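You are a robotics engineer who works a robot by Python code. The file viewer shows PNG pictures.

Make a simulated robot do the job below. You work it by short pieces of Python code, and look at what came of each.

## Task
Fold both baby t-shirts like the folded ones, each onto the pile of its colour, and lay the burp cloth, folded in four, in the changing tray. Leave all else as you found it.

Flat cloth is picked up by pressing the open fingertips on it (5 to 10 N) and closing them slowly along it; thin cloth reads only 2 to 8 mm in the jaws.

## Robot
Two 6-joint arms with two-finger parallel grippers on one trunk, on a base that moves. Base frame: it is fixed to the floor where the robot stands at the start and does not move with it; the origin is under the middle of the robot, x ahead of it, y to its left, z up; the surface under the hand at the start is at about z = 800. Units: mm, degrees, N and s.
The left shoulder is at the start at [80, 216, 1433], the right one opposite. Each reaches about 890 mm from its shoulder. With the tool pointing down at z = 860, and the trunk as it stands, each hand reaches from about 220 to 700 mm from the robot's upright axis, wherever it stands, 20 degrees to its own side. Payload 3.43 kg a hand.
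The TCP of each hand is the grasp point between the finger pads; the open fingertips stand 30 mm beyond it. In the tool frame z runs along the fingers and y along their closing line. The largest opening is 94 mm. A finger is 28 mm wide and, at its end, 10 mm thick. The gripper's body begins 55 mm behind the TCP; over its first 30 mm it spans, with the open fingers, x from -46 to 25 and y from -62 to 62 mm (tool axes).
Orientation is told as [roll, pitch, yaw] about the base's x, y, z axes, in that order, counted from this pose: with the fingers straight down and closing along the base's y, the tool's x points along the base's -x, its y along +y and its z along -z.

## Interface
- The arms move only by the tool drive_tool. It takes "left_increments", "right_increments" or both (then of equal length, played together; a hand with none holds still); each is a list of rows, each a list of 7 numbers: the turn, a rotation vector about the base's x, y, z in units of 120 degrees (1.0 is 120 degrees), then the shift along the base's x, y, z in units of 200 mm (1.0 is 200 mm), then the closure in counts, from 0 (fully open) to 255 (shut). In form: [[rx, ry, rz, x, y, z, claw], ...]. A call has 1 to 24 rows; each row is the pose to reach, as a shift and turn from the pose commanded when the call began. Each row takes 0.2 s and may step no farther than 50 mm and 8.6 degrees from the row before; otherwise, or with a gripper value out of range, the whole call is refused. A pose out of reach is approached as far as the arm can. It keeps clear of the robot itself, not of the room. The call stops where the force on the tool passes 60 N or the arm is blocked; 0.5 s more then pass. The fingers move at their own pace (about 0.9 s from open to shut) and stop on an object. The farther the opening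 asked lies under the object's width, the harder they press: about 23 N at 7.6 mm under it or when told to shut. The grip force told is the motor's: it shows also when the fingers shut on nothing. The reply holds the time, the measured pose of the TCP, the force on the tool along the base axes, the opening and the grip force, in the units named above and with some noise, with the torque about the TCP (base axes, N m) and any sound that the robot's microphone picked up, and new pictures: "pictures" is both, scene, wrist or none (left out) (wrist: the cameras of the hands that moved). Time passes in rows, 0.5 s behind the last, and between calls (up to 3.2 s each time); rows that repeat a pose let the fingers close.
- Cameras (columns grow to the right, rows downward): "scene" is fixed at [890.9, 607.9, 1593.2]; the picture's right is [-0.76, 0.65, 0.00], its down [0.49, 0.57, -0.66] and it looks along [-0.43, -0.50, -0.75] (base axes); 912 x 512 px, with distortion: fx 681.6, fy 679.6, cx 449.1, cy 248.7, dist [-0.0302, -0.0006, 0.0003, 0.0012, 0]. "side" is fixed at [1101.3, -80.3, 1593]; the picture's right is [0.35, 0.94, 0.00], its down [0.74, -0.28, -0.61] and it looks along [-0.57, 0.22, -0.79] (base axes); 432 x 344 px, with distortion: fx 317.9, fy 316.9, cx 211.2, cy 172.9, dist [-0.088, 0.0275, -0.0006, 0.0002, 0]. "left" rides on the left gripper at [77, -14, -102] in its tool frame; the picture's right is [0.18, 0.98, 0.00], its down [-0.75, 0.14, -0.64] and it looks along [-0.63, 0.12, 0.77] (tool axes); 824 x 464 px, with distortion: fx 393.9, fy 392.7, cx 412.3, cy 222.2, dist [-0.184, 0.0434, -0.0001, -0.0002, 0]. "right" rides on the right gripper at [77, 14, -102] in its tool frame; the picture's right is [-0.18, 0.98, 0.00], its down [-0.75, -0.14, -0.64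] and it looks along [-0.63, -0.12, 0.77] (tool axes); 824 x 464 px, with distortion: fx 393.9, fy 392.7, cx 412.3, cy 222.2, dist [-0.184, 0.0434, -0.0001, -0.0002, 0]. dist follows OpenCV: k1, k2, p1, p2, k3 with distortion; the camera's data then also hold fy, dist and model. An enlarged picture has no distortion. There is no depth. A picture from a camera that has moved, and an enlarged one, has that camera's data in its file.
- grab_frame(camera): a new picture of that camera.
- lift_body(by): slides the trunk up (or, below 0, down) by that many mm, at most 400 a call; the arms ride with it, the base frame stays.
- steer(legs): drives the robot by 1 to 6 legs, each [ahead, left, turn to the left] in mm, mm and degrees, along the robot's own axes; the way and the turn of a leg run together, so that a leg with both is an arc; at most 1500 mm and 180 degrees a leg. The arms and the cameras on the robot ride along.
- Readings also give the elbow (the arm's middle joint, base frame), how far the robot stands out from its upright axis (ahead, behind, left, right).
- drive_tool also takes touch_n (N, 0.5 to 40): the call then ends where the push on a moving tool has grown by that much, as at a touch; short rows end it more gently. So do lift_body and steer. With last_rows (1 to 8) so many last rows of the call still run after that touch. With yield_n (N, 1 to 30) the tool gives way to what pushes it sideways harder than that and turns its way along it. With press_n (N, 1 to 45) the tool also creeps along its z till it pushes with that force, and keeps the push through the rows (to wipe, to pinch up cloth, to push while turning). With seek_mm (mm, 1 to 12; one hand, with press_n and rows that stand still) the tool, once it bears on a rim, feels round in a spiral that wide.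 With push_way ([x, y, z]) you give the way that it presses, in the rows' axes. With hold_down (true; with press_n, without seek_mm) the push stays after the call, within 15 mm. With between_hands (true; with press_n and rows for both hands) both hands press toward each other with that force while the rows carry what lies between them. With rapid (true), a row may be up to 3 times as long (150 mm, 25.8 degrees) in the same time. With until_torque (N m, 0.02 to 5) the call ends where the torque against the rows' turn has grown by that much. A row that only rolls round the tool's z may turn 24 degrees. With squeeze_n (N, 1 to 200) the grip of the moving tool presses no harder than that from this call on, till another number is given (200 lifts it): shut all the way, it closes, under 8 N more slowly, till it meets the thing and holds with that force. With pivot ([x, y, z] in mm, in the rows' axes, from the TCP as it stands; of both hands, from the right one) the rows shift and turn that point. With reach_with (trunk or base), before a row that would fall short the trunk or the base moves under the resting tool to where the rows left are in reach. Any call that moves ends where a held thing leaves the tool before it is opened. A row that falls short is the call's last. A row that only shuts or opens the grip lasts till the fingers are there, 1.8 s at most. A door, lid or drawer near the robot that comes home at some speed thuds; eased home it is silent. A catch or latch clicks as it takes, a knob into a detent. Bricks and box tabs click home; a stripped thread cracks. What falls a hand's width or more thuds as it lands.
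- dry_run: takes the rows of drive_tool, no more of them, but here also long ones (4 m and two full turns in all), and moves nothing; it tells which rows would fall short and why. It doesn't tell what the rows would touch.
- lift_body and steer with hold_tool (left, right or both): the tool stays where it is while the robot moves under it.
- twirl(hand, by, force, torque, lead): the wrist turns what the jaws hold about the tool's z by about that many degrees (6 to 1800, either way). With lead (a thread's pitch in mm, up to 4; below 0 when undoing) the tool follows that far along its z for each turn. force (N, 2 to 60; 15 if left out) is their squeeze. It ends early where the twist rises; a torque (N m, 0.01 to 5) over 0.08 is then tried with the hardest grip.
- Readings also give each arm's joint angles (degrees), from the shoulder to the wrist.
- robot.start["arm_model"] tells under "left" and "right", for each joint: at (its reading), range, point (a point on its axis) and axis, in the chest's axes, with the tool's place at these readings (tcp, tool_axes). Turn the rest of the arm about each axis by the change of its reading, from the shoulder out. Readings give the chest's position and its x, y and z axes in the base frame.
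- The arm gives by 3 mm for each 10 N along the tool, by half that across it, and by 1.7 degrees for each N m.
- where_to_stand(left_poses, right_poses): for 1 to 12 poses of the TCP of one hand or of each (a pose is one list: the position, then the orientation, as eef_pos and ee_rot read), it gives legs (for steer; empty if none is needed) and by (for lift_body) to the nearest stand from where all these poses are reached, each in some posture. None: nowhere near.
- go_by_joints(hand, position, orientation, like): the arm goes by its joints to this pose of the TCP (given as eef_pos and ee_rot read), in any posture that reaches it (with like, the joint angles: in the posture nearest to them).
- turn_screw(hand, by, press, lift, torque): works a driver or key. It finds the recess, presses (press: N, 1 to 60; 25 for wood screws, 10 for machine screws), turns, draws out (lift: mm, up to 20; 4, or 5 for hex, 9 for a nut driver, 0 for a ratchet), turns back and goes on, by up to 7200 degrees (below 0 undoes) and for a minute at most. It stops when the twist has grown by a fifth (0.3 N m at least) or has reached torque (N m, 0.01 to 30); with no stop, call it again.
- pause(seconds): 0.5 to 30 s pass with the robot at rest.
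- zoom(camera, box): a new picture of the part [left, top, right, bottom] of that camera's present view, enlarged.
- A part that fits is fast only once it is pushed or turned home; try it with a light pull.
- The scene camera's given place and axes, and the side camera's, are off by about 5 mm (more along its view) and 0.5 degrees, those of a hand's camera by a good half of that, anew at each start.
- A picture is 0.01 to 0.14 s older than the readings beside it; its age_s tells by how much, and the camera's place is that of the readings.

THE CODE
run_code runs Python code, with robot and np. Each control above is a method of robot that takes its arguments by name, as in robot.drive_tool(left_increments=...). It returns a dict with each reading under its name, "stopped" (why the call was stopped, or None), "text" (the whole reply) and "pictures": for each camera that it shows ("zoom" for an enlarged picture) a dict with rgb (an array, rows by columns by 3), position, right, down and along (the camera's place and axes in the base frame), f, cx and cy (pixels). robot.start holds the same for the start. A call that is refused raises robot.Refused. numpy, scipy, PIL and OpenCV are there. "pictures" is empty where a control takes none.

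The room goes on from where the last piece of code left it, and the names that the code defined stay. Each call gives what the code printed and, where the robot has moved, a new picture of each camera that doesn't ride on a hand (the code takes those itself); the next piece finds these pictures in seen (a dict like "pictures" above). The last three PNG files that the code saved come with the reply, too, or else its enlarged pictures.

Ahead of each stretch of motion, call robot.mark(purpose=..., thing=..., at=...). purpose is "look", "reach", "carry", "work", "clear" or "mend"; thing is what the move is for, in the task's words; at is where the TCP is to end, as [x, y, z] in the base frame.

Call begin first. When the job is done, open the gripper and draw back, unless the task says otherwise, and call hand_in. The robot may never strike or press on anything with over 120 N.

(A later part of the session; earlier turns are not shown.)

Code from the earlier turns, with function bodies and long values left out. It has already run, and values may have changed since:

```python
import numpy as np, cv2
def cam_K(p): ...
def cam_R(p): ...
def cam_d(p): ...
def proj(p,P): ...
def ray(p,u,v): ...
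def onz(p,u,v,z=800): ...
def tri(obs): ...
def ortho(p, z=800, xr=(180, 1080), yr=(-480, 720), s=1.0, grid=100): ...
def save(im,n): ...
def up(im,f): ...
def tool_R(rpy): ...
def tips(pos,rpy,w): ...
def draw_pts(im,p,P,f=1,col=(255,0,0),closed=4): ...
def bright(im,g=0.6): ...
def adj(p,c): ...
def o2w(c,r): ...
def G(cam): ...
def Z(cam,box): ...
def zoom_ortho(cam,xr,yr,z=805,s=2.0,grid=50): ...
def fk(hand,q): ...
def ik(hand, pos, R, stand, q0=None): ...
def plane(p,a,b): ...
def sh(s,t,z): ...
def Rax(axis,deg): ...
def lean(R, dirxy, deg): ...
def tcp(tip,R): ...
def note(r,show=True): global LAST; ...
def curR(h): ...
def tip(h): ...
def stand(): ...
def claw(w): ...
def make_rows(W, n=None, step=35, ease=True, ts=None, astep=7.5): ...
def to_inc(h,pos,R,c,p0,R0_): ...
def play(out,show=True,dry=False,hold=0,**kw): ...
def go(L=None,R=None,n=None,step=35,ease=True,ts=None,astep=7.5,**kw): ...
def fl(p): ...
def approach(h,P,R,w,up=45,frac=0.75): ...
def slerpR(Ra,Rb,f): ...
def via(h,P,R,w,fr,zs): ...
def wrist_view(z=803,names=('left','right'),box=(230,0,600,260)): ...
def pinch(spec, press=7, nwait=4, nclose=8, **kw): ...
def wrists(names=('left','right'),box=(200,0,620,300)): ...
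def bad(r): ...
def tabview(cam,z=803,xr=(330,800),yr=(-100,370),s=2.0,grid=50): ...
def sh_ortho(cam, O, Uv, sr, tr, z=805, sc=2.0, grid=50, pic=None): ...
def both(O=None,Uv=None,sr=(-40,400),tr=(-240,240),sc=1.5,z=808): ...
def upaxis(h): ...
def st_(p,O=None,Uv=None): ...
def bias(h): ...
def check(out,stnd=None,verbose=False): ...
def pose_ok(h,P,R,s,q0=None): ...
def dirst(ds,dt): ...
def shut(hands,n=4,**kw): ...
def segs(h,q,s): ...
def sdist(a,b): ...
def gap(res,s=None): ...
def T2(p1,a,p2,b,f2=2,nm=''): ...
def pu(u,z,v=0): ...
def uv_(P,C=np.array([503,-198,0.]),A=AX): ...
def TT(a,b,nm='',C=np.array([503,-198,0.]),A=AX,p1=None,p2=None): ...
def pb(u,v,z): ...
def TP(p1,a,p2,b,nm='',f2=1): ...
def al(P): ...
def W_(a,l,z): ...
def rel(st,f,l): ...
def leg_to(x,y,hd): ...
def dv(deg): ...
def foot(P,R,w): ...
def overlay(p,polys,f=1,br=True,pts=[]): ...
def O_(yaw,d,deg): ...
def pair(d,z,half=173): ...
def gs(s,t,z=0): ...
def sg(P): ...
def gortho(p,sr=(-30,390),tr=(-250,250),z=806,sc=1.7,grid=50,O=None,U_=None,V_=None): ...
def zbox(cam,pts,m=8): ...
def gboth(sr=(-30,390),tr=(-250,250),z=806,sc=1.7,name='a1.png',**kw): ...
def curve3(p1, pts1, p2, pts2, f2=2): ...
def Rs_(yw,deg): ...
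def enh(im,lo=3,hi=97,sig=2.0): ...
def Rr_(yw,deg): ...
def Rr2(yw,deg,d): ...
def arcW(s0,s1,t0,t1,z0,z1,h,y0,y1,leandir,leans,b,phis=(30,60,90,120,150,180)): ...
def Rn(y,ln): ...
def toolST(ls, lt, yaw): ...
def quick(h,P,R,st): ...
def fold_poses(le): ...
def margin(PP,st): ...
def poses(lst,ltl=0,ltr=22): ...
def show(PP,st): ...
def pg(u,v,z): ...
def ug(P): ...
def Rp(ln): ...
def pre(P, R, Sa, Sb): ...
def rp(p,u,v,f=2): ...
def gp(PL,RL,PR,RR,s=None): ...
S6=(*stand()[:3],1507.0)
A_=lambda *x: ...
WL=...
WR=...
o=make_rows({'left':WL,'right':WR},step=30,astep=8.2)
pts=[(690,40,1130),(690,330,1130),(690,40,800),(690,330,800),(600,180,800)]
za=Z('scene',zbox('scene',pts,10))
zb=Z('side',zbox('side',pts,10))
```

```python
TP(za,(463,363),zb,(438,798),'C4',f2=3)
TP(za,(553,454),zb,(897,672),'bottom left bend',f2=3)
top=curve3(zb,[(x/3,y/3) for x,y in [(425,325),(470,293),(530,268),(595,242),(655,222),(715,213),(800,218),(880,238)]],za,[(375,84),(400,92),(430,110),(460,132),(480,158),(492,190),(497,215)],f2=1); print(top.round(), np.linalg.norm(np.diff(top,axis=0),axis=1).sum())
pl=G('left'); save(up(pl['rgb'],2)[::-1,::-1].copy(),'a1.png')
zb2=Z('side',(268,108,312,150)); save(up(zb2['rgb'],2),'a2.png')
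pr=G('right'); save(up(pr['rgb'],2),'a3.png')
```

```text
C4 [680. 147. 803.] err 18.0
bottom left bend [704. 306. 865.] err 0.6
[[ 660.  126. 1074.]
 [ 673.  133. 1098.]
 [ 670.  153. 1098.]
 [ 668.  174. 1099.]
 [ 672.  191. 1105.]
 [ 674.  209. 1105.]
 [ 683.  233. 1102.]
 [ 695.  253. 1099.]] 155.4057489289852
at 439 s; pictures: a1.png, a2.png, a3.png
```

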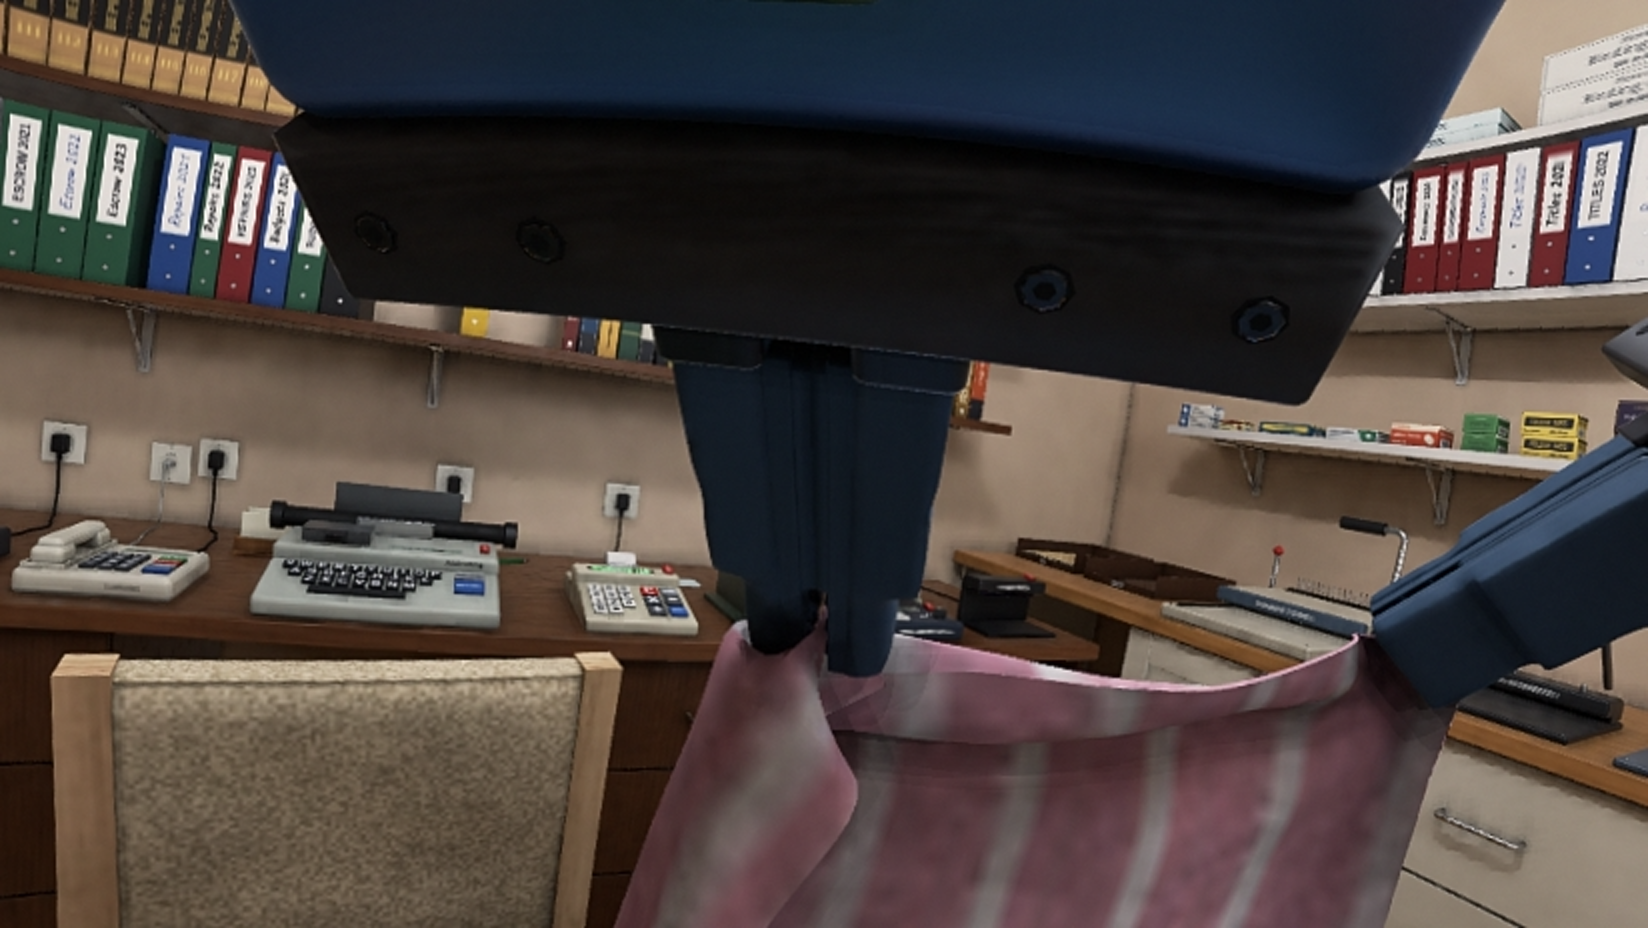

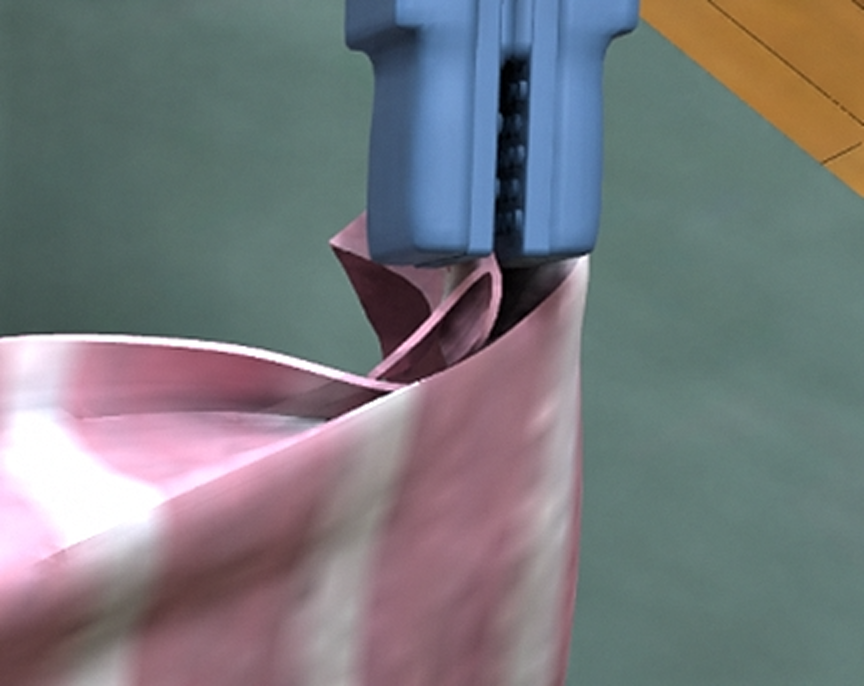

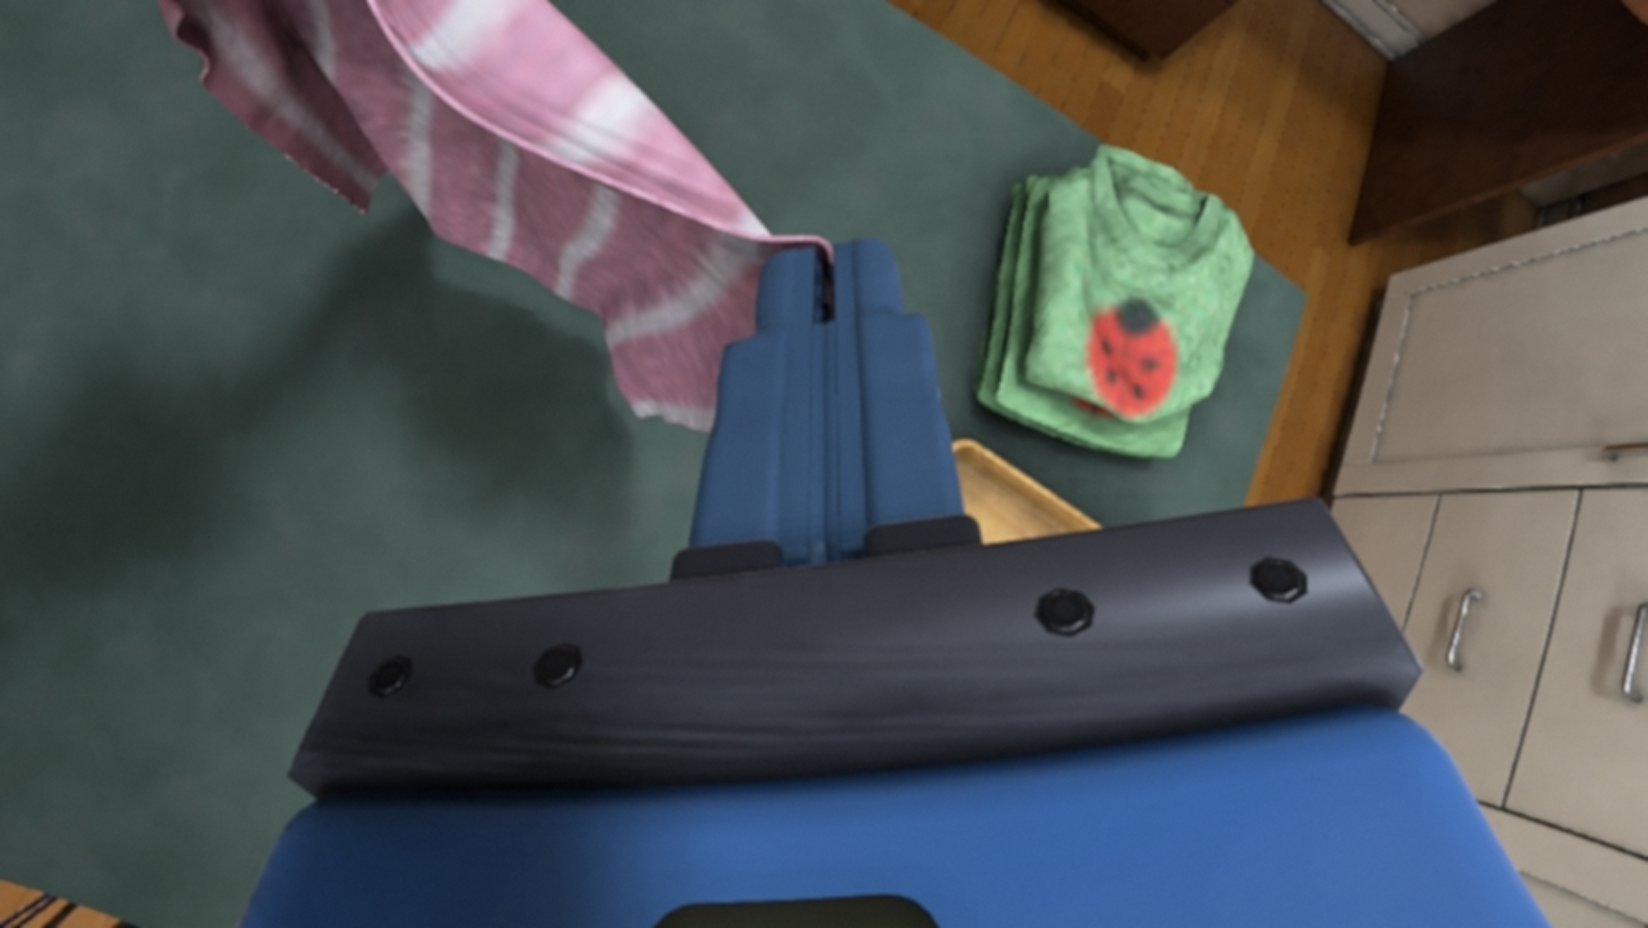

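```python
WL=[(A_(655,272,1112),O_(-55,-24,47),None),(A_(620,278,1110),O_(-95,-26,47),None)]
WR=[(A_(655,103,1112),O_(-105,25,47),None),(A_(620,104,1110),O_(-80,26,47),None)]
o=make_rows({'left':WL,'right':WR},step=30,astep=8.2)
gap(check(o)); rd=play(o,dry=True)
if 'short' not in rd['text']:
    r=play(o)
    pts=[(620,40,1130),(620,350,1130),(640,40,800),(640,350,800),(560,180,800)]
    za=Z('scene',zbox('scene',pts,10)); zb=Z('side',zbox('side',pts,10))
    save(za['rgb'],'a1.png'); save(up(zb['rgb'],3),'a2.png')
    pl=G('left'); pr=G('right'); save(np.vstack([pl['rgb'],pr['rgb']]),'a3.png')
```

```text
left err 0.0 min [-11.  -7.   0. 118.  10. -76. -87.] max [ -8.   3.   0. 128.  15. -75. -13.] elbow z 1141.0
right err 0.0 min [-14.  -8.   0. 119.   8. -75.  97.] max [-12.   2.   0. 129.   8. -74. 138.] elbow z 1141.0
arm gap [ 92  98 105 108 110 112 114 116 118 119 119]
dry 11 rows: every row is in reach
t 441.7 stopped: None
  left tip [ 621.   278.1 1108.9] rot [45.1, -15.3, -101.4] F [-0.3, -1.1, -0.2] w 2.6 g 22.8
  right tip [ 620.7  105.8 1108.4] rot [46.1, 11.9, -75.2] F [-1.5, 1.3, 0.2] w 2.1 g 23.1
  | left joints allow a turn about the tool's z of: [80.0, -260.0] | right joints allow a turn about the tool's z of: [70.0, -270.0]
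at 444 s; pictures: scene, side, a1.png, a2.png, a3.png
```

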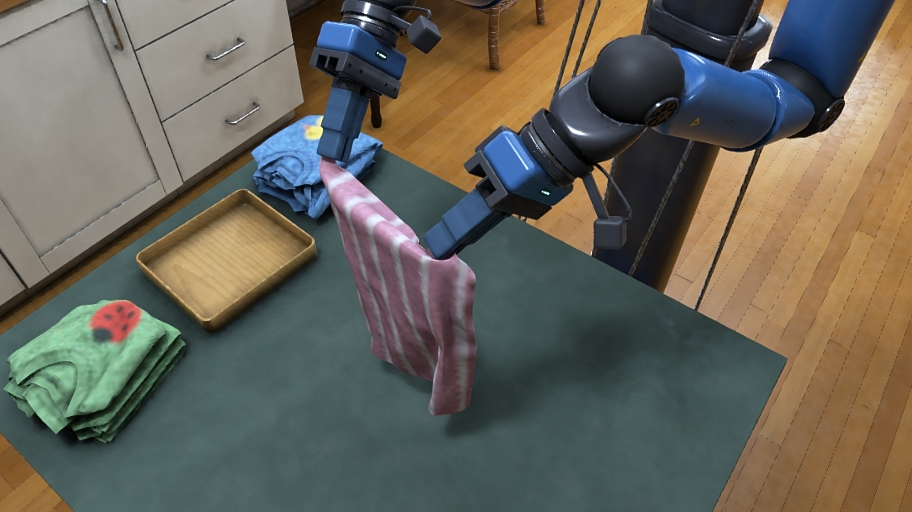

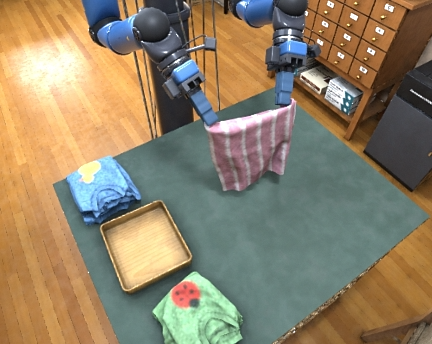

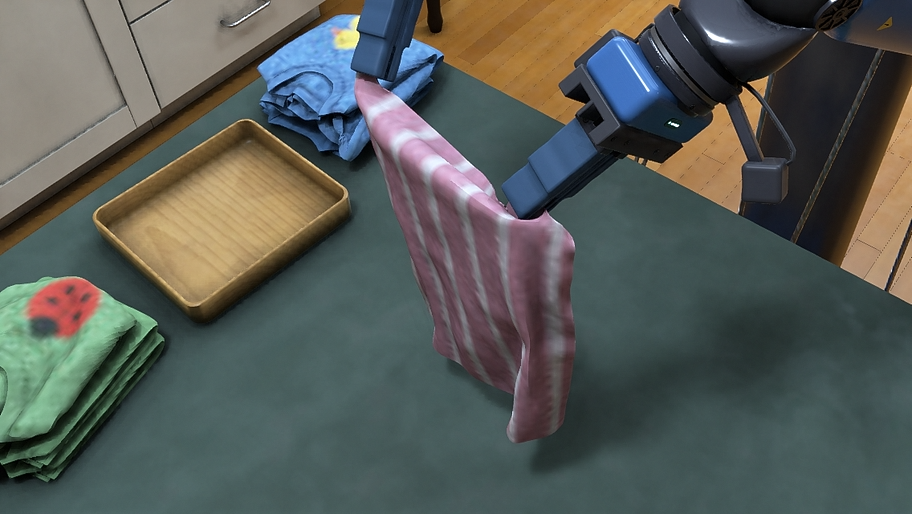

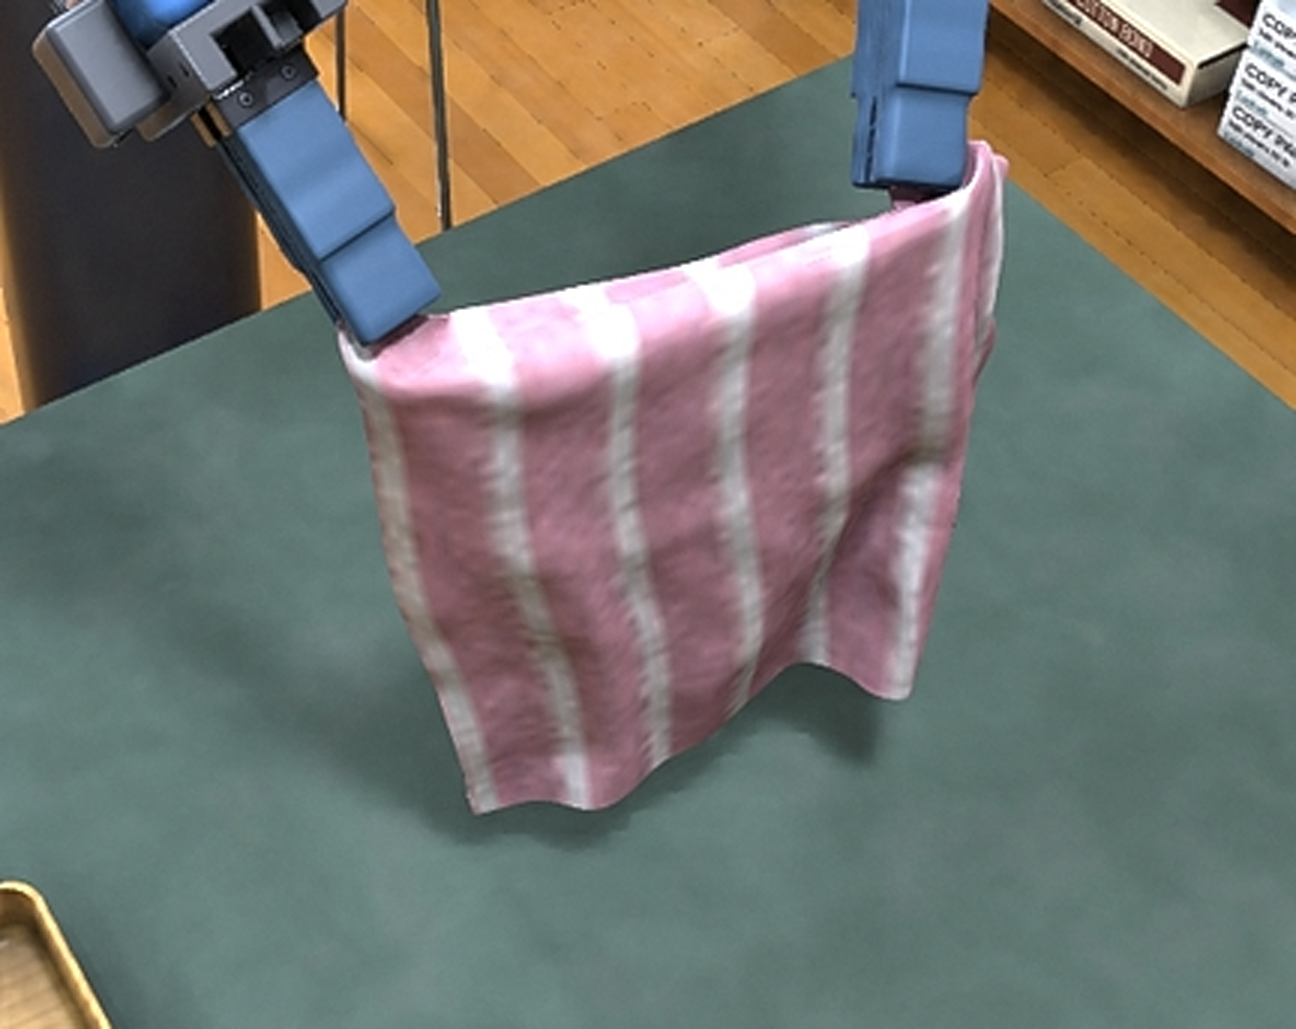

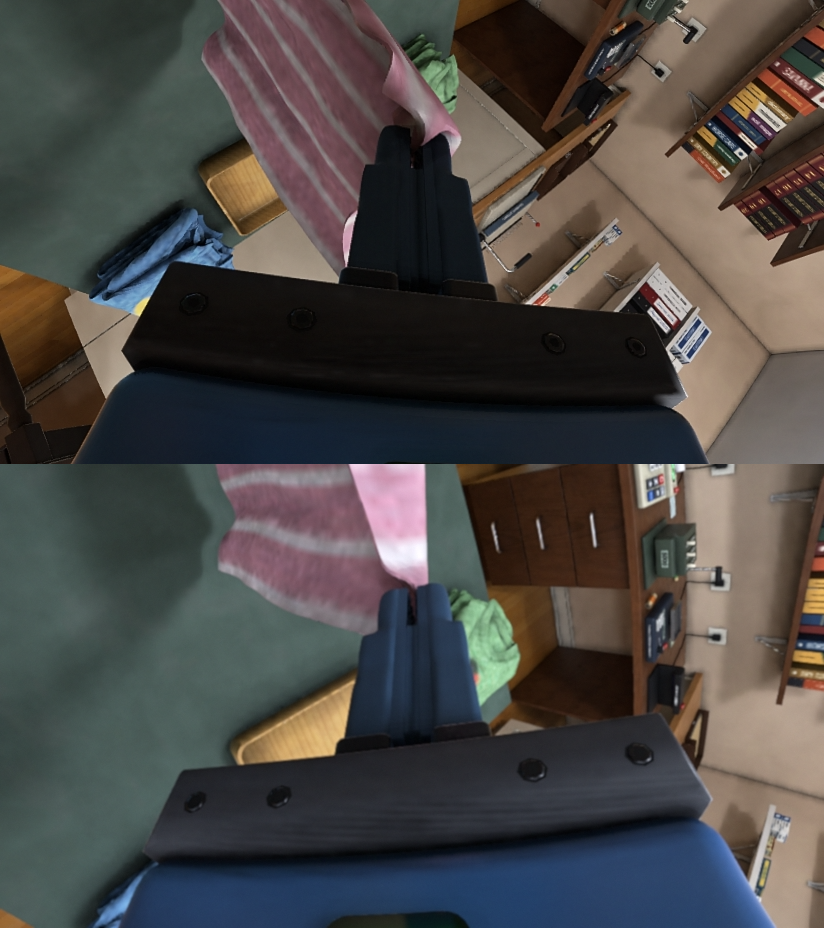

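```python
WL=[(A_(550,292,1140),O_(-92,-24,46),None),(A_(480,305,1165),O_(-88,-22,46),None)]
WR=[(A_(550,120,1140),O_(-82,26,46),None),(A_(480,133,1165),O_(-85,30,46),None)]
o=make_rows({'left':WL,'right':WR},step=30,astep=8.2)
gap(check(o)); rd=play(o,dry=True)
S7=(*stand()[:3],stand()[3]-105)
LL=[(A_(500,280,1035),O_(-85,-22,44),None),(A_(560,262,995),O_(-82,-22,40),None),(A_(640,254,925),O_(-78,-22,33),None),(A_(715,250,855),O_(-75,-22,26),None),(A_(750,250,826),O_(-72,-22,22),None)]
LR=[(P-A_(0,172,0),O_(y,24,l),None) for (P,_,_),y,l in zip(LL,(-88,-92,-97,-102,-105),(44,40,33,26,22))]
for a,b in zip(LL,LR): print(gp(a[0],a[1],b[0],b[1],S7))
```

```text
left err 40.4 min [ -8. -27.   0. 130.  13. -82. -86.] max [ -3.  -9.   0. 147.  19. -75. -81.] elbow z 1141.0
right err 25.8 min [-34. -22.   0. 131.  -5. -82.  99.] max [-15. -10.   0. 147.   7. -74. 121.] elbow z 1142.0
arm gap [117 115 114 113 117 116 116]
dry 7 rows: left hand would fall short: row 5, 6, 7 (row 5: joint 3 at its end (1 is at the shoulder); short by 12.0 mm and 1.0 degrees; no clear posture reaches the last pose from here; it does with the base -71.0 mm ahead and 71.0 to the left; it does with the tool turned by [-2.0, -29.0, 9.0] degrees about the base axes; with reach_with the robot looks for a place from which the rows are in reach)
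right hand would fall short: row 6, 7 (row 6: joint 3 at its end (1 is at the shoulder); short by 26.0 mm and 2.0 degrees; no clear posture reaches the last pose from here; it does with the base -71.0 mm ahead and 71.0 to the left; it does with the tool turned by [12.0, 19.0, 20.0] degrees about the base axes; with reach_with the robot looks for a place from which the rows are in reach)
(array([-16., -23.,   0., 147.,   6., -80., -70.]), 8.1, array([-29., -22.,   0., 147.,  -5., -81., 118.]), 4.5, 103)
(array([-17., -13.,   0., 135.,   4., -82., -66.]), 0.0, array([-17., -15.,   0., 136.,   3., -82., 112.]), 0.0, 100)
(array([-16.,   0.,   0., 112.,   5., -79., -64.]), 0.0, array([-11.,  -2.,   0., 114.,   6., -80., 111.]), 0.0, 91)
(array([-14.,  14.,   0.,  84.,   4., -72., -63.]), 0.0, array([ -9.,  12.,   0.,  87.,   6., -74., 113.]), 0.0, 82)
(array([-14.,  23.,   0.,  67.,   4., -68., -61.]), 0.0, array([ -9.,  20.,   0.,  71.,   5., -70., 115.]), 0.0, 77)
at 444 s; pictures: scene, side
```

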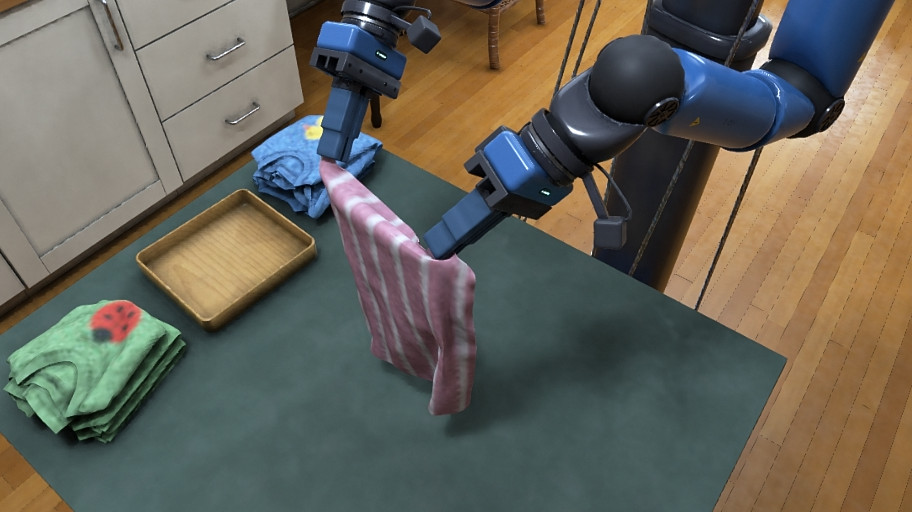

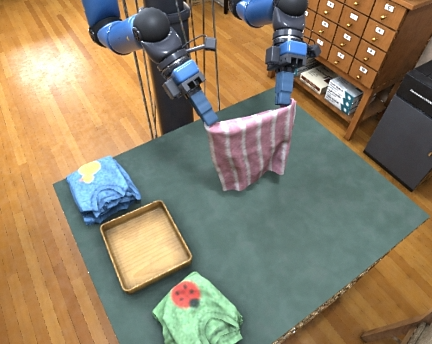

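```python
LL=[(A_(540,296,1092),O_(-92,-24,40),None),(A_(478,305,1066),O_(-88,-22,34),None)]
LR=[(P-A_(0,172,0),O_(y,26,l),None) for (P,_,_),y,l in zip(LL,(-83,-86),(40,34))]
o1=make_rows({'left':LL,'right':LR},step=24,astep=8.2)
gap(check(o1)); rd=play(o1,dry=True)
LL2=[(A_(492,283,1036),O_(-85,-22,33),None),(A_(555,262,995),O_(-82,-20,32),None),(A_(635,254,925),O_(-78,-18,31),None),(A_(710,250,855),O_(-75,-16,30),None),(A_(745,250,828),O_(-72,-15,29),None)]
LR2=[(P-A_(0,172,0),O_(y,22,l),None) for (P,_,_),y,l in zip(LL2,(-88,-92,-97,-102,-105),(33,32,31,29,27))]
for a,b in zip(LL2,LR2): print(gp(a[0],a[1],b[0],b[1]))
```

```text
left err 0.0 min [-12. -27.   0. 129.   7. -81. -86.] max [ -8.  -8.   0. 141.  15. -76. -77.] elbow z 1141.0
right err 0.0 min [-35. -22.   0. 130.  -6. -83.  99.] max [-15.  -9.   0. 138.   6. -74. 122.] elbow z 1141.0
arm gap [116 112 108 104 100  96  92  90]
dry 8 rows: every row is in reach
(array([-18., -24.,   0., 134.,   4., -77., -69.]), 0.0, array([-30., -23.,   0., 133.,  -6., -78., 120.]), 0.0, 83)
(array([-19., -14.,   0., 119.,   2., -74., -65.]), 0.0, array([-19., -15.,   0., 121.,   1., -73., 113.]), 0.0, 81)
(array([-17.,  -1.,   0.,  95.,   2., -63., -63.]), 0.0, array([-13.,  -4.,   0.,  98.,   4., -63., 111.]), 0.0, 81)
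(array([-16.,  14.,   0.,  64.,   2., -48., -62.]), 0.0, array([ -9.,  11.,   0.,  68.,   7., -51., 111.]), 0.0, 80)
(array([-15.,  25.,   0.,  43.,   2., -38., -60.]), 0.0, array([ -9.,  22.,   0.,  48.,   7., -43., 112.]), 0.0, 80)
at 444 s; pictures: scene, side
```

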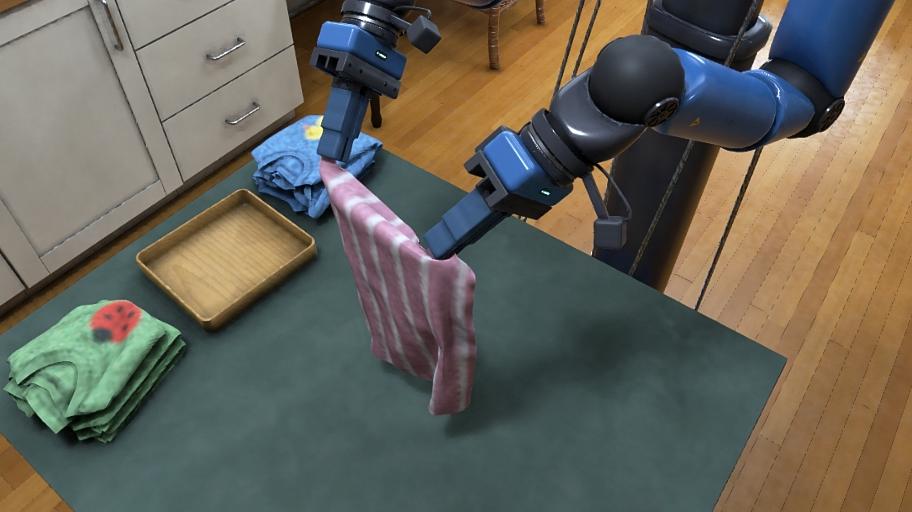

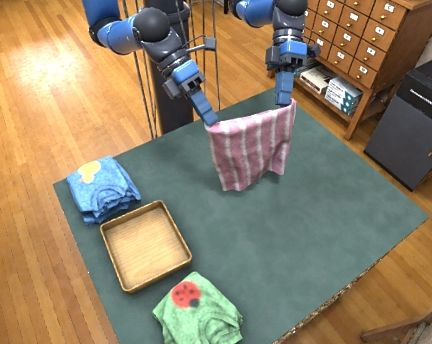

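```python
TP(pr,(219,568-464),zb,(473,812),'C4',f2=3)
TP(pr,(235,520-464),zb,(583,808),'s6',f2=3)
TP(za,(512,441),zb,(905,698),'left bend',f2=3)
TP(za,(432,343),zb,(473,812),'C4 scene',f2=3)
TP(pl,(201,50),zb,(473,812),'C4 left',f2=3)
```

```text
C4 [626. 139. 835.] err 2.9
s6 [647. 178. 847.] err 3.8
left bend [655. 309. 866.] err 0.7
C4 scene [617. 147. 804.] err 10.2
C4 left [621. 140. 825.] err 2.4
at 444 s; pictures: none, as the robot has not moved
```

```python
LR=[(A_(545,124,1104),O_(-83,26,42),None),(A_(485,135,1097),O_(-86,26,37),None)]
LL=[(A_(545,295,1090),O_(-92,-24,40),None),(A_(485,305,1072),O_(-88,-22,35),None)]
o1=make_rows({'left':LL,'right':LR},step=22,astep=8.2); rd=play(o1,dry=True)
PRs=[A_(498,113,1066),A_(560,92,1022),A_(642,84,946),A_(718,80,868),A_(760,80,829)]
offs=[A_(-2,170,-25),A_(-10,170,-22),A_(-18,170,-15),A_(-24,170,-7),A_(-26,170,0)]
LR2=[(P,O_(y,22,l),None) for P,y,l in zip(PRs,(-88,-92,-97,-102,-105),(36,34,32,30,28))]
LL2=[(P+d,O_(y,-18,l),None) for P,d,y,l in zip(PRs,offs,(-85,-82,-78,-75,-72),(34,33,31,30,28))]
if 'short' not in rd['text']:
    robot.mark(purpose='work',thing='burp cloth (lay it flat)',at=[float(x) for x in tcp(*LR2[-1][:2])])
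    r=play(o1)
    o2=make_rows({'left':LL2,'right':LR2},step=22,astep=8.2); gap(check(o2)); rd=play(o2,dry=True)
    if 'short' not in rd['text']: r=play(o2)
    pts=[(450,30,800),(450,380,800),(800,30,830),(800,380,830)]
    za=Z('scene',zbox('scene',pts,2)); zb=Z('side',zbox('side',pts,2))
    save(za['rgb'],'a1.png'); save(up(zb['rgb'],2),'a2.png')
    save(np.hstack([ortho(za,803,(420,830),(20,420),1.8,50),ortho(zb,803,(420,830),(20,420),1.8,50)]),'a3.png')
```

```text
dry 9 rows: every row is in reach
t 445.7 stopped: None
  left tip [ 484.3  304.4 1072.9] rot [32.8, -13.7, -92.2] F [-1.0, -1.3, 0.1] w 2.6 g 22.9
  right tip [ 482.7  131.8 1098.7] rot [35.0, 13.2, -81.8] F [1.2, 1.3, -0.1] w 2.1 g 23.3
  | left joints allow a turn about the tool's z of: [90.0, -250.0] | right joints allow a turn about the tool's z of: [50.0, -290.0]
left err 0.0 min [-21. -26.   0.  47.  -1. -79. -75.] max [-14.  22.   0. 140.   6. -41. -62.] elbow z 1141.0
right err 0.0 min [-34. -22.   0.  43.  -6. -83. 111.] max [ -9.  25.   0. 141.   8. -40. 121.] elbow z 1141.0
arm gap [96 88 84 84 84 84 84 84 85 85 85 85 86 86 87 88 88 88 88 88]
dry 20 rows: every row is in reach
t 451.3 stopped: None
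  left tip [734.6 250.  828.4] rot [23.1, -15.8, -75.4] F [-0.8, -3.1, 0.1] w 2.6 g 23.1
  right tip [763.4  80.3 828.9] rot [23.1, 16.1, -101.5] F [-0.4, 2.4, 1.1] w 2.1 g 22.6
  | left joints allow a turn about the tool's z of: [110.0, -230.0] | right joints allow a turn about the tool's z of: [60.0, -280.0]
at 451 s; pictures: scene, side, a1.png, a2.png, a3.png
```

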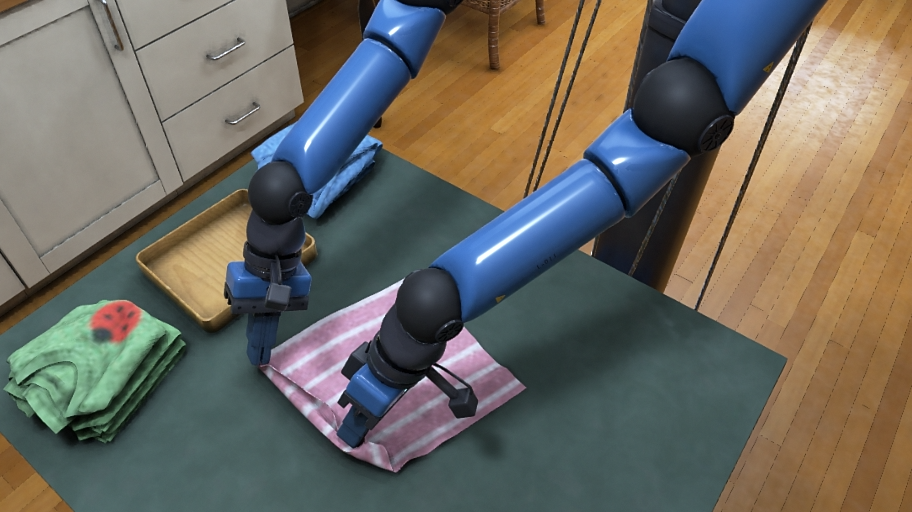

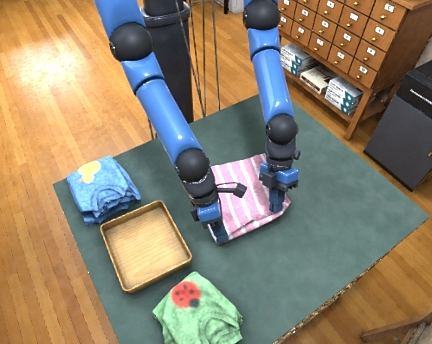

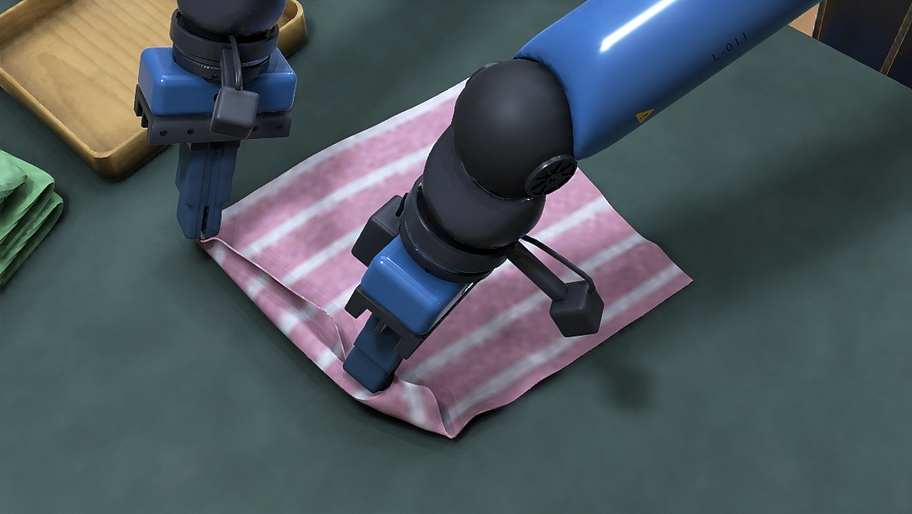

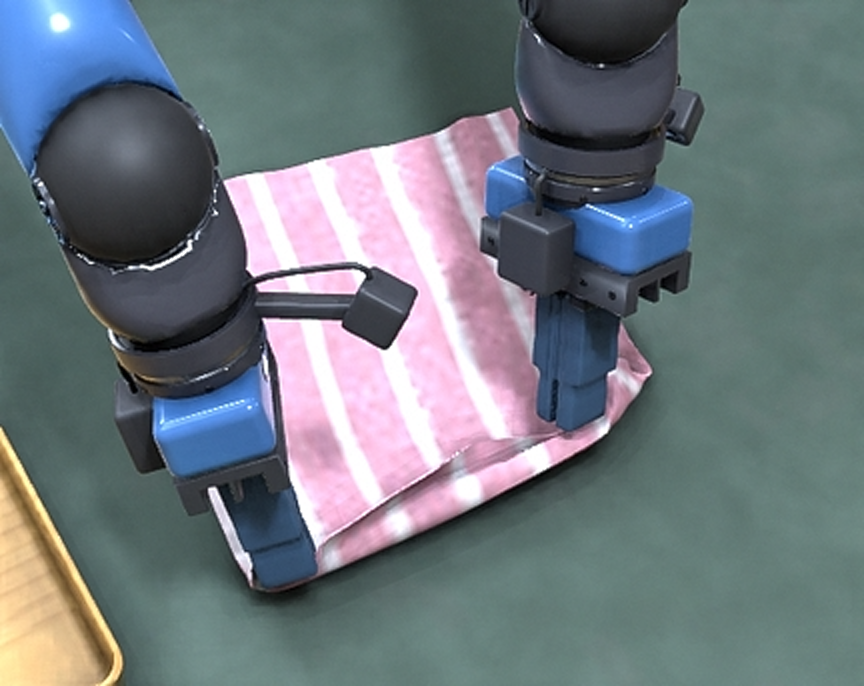

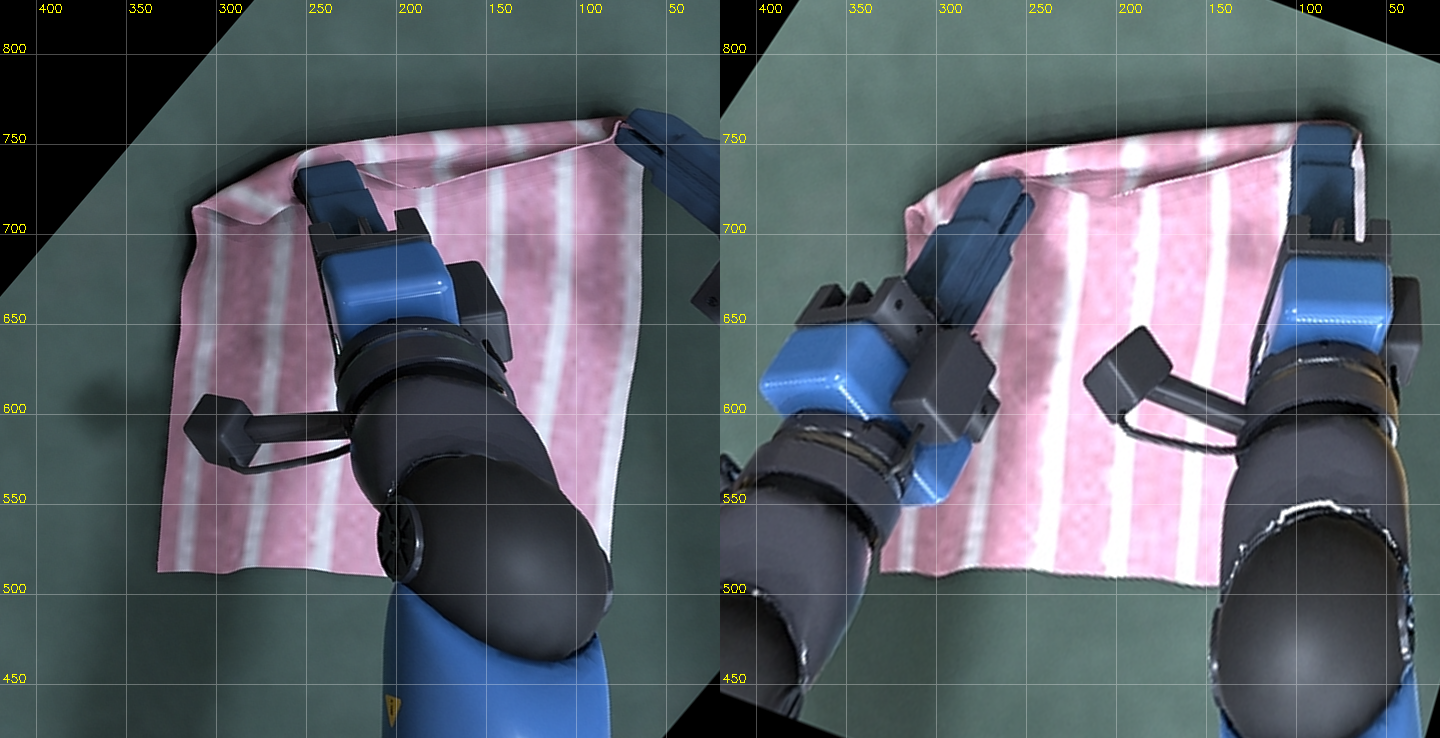

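```python
za=Z('scene',(320,400,430,485)); save(za['rgb'],'a1.png')
zb=Z('side',(250,180,300,225)); save(up(zb['rgb'],2),'a2.png')
pl=G('left'); pr=G('right'); save(np.vstack([pl['rgb'],pr['rgb']]),'a3.png')
```

```text
at 451 s; pictures: a1.png, a2.png, a3.png
```

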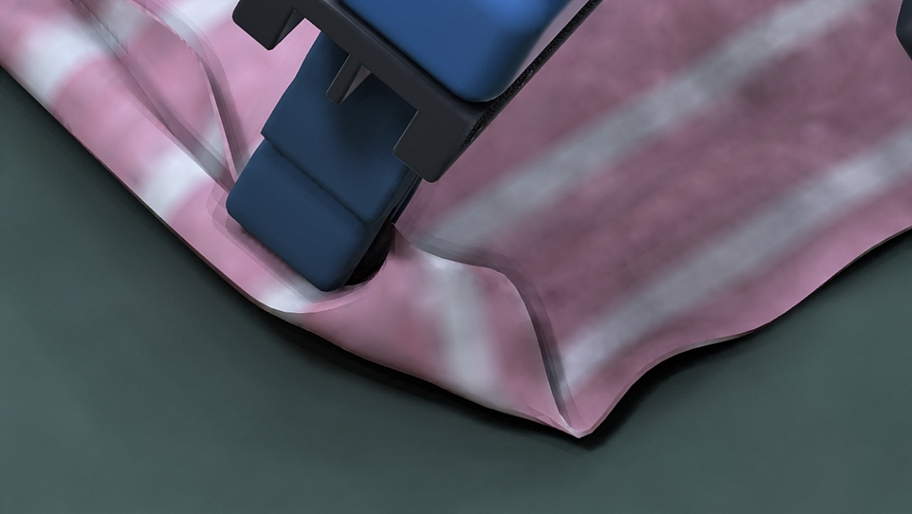

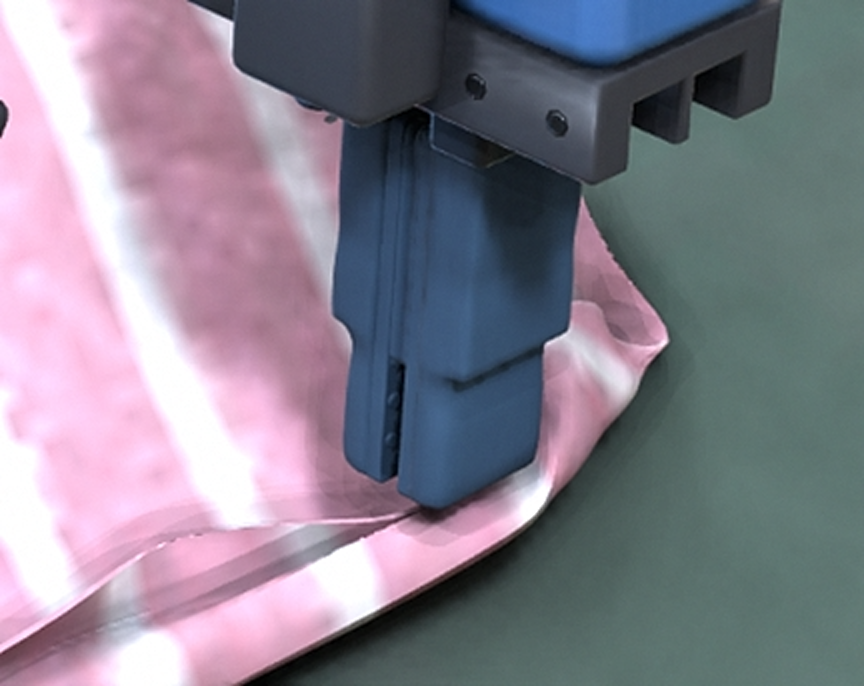

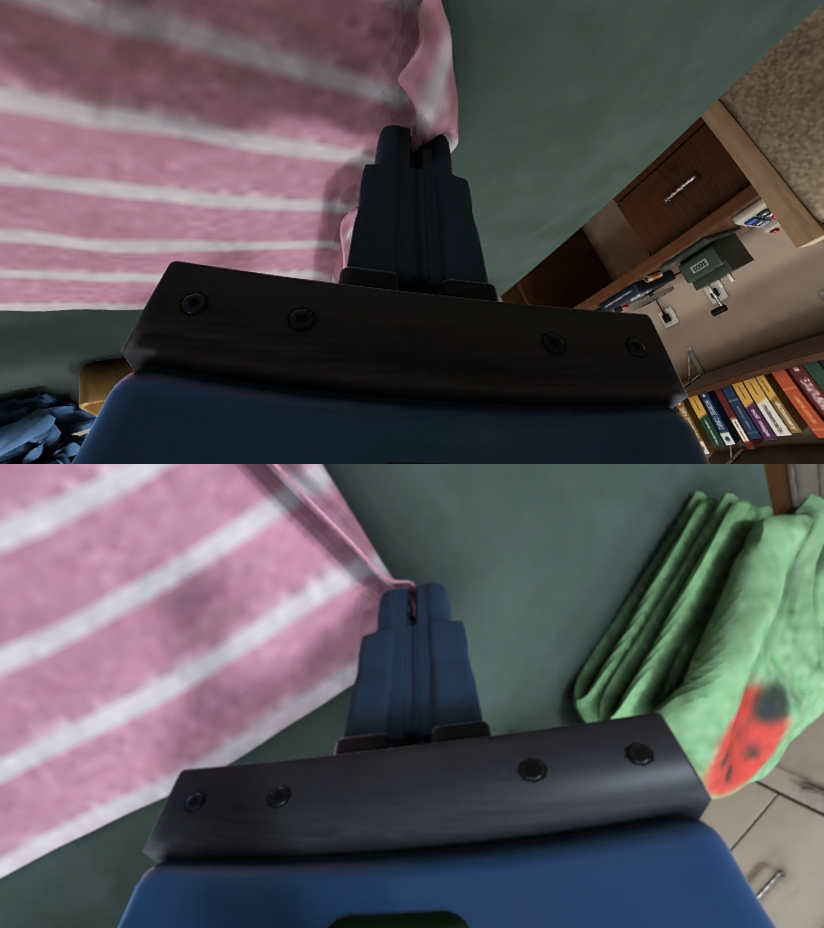

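```python
l0=tip('left'); RLr=O_(-72,-10,29)
robot.mark(purpose='clear',thing='burp cloth (let go of the gathered corner)',at=[float(x) for x in tcp(l0+A_(16,55,30),RLr)])
o=make_rows({'left':[(l0+A_(8,-2,0),None,None),(l0+A_(12,0,-2),None,16),(l0+A_(16,30,-2),None,18),(l0+A_(16,55,30),RLr,24)]},ts=[1,3,2,2],ease=False)
gap(check(o)); rd=play(o,dry=True)
if 'short' not in rd['text']:
    r=play(o)
    za=Z('scene',(290,380,450,500)); save(za['rgb'],'a1.png')
    zb=Z('side',(230,170,310,240)); save(up(zb['rgb'],2),'a2.png')
    pl=G('left'); save(up(pl['rgb'],2),'a3.png')
```

```text
left err 0.0 min [-15.  20.   0.  40.   2. -47. -68.] max [ -9.  26.   0.  56.   7. -39. -62.] elbow z 1177.0
arm gap [ 81  81  81  82  93 109 118 124]
dry 8 rows: every row is in reach
t 454.2 stopped: None
  left tip [751.3 305.2 859.7] rot [26.0, -13.2, -74.8] F [0.7, 0.2, 0.1] w 24.5 g 0.0
  right tip [762.1  80.8 827. ] rot [22.7, 16.2, -101.6] F [0.6, 0.2, -0.3] w 2.1 g 22.8
  | left joints allow a turn about the tool's z of: [100.0, -230.0]
at 454 s; pictures: scene, side, a1.png, a2.png, a3.png
```

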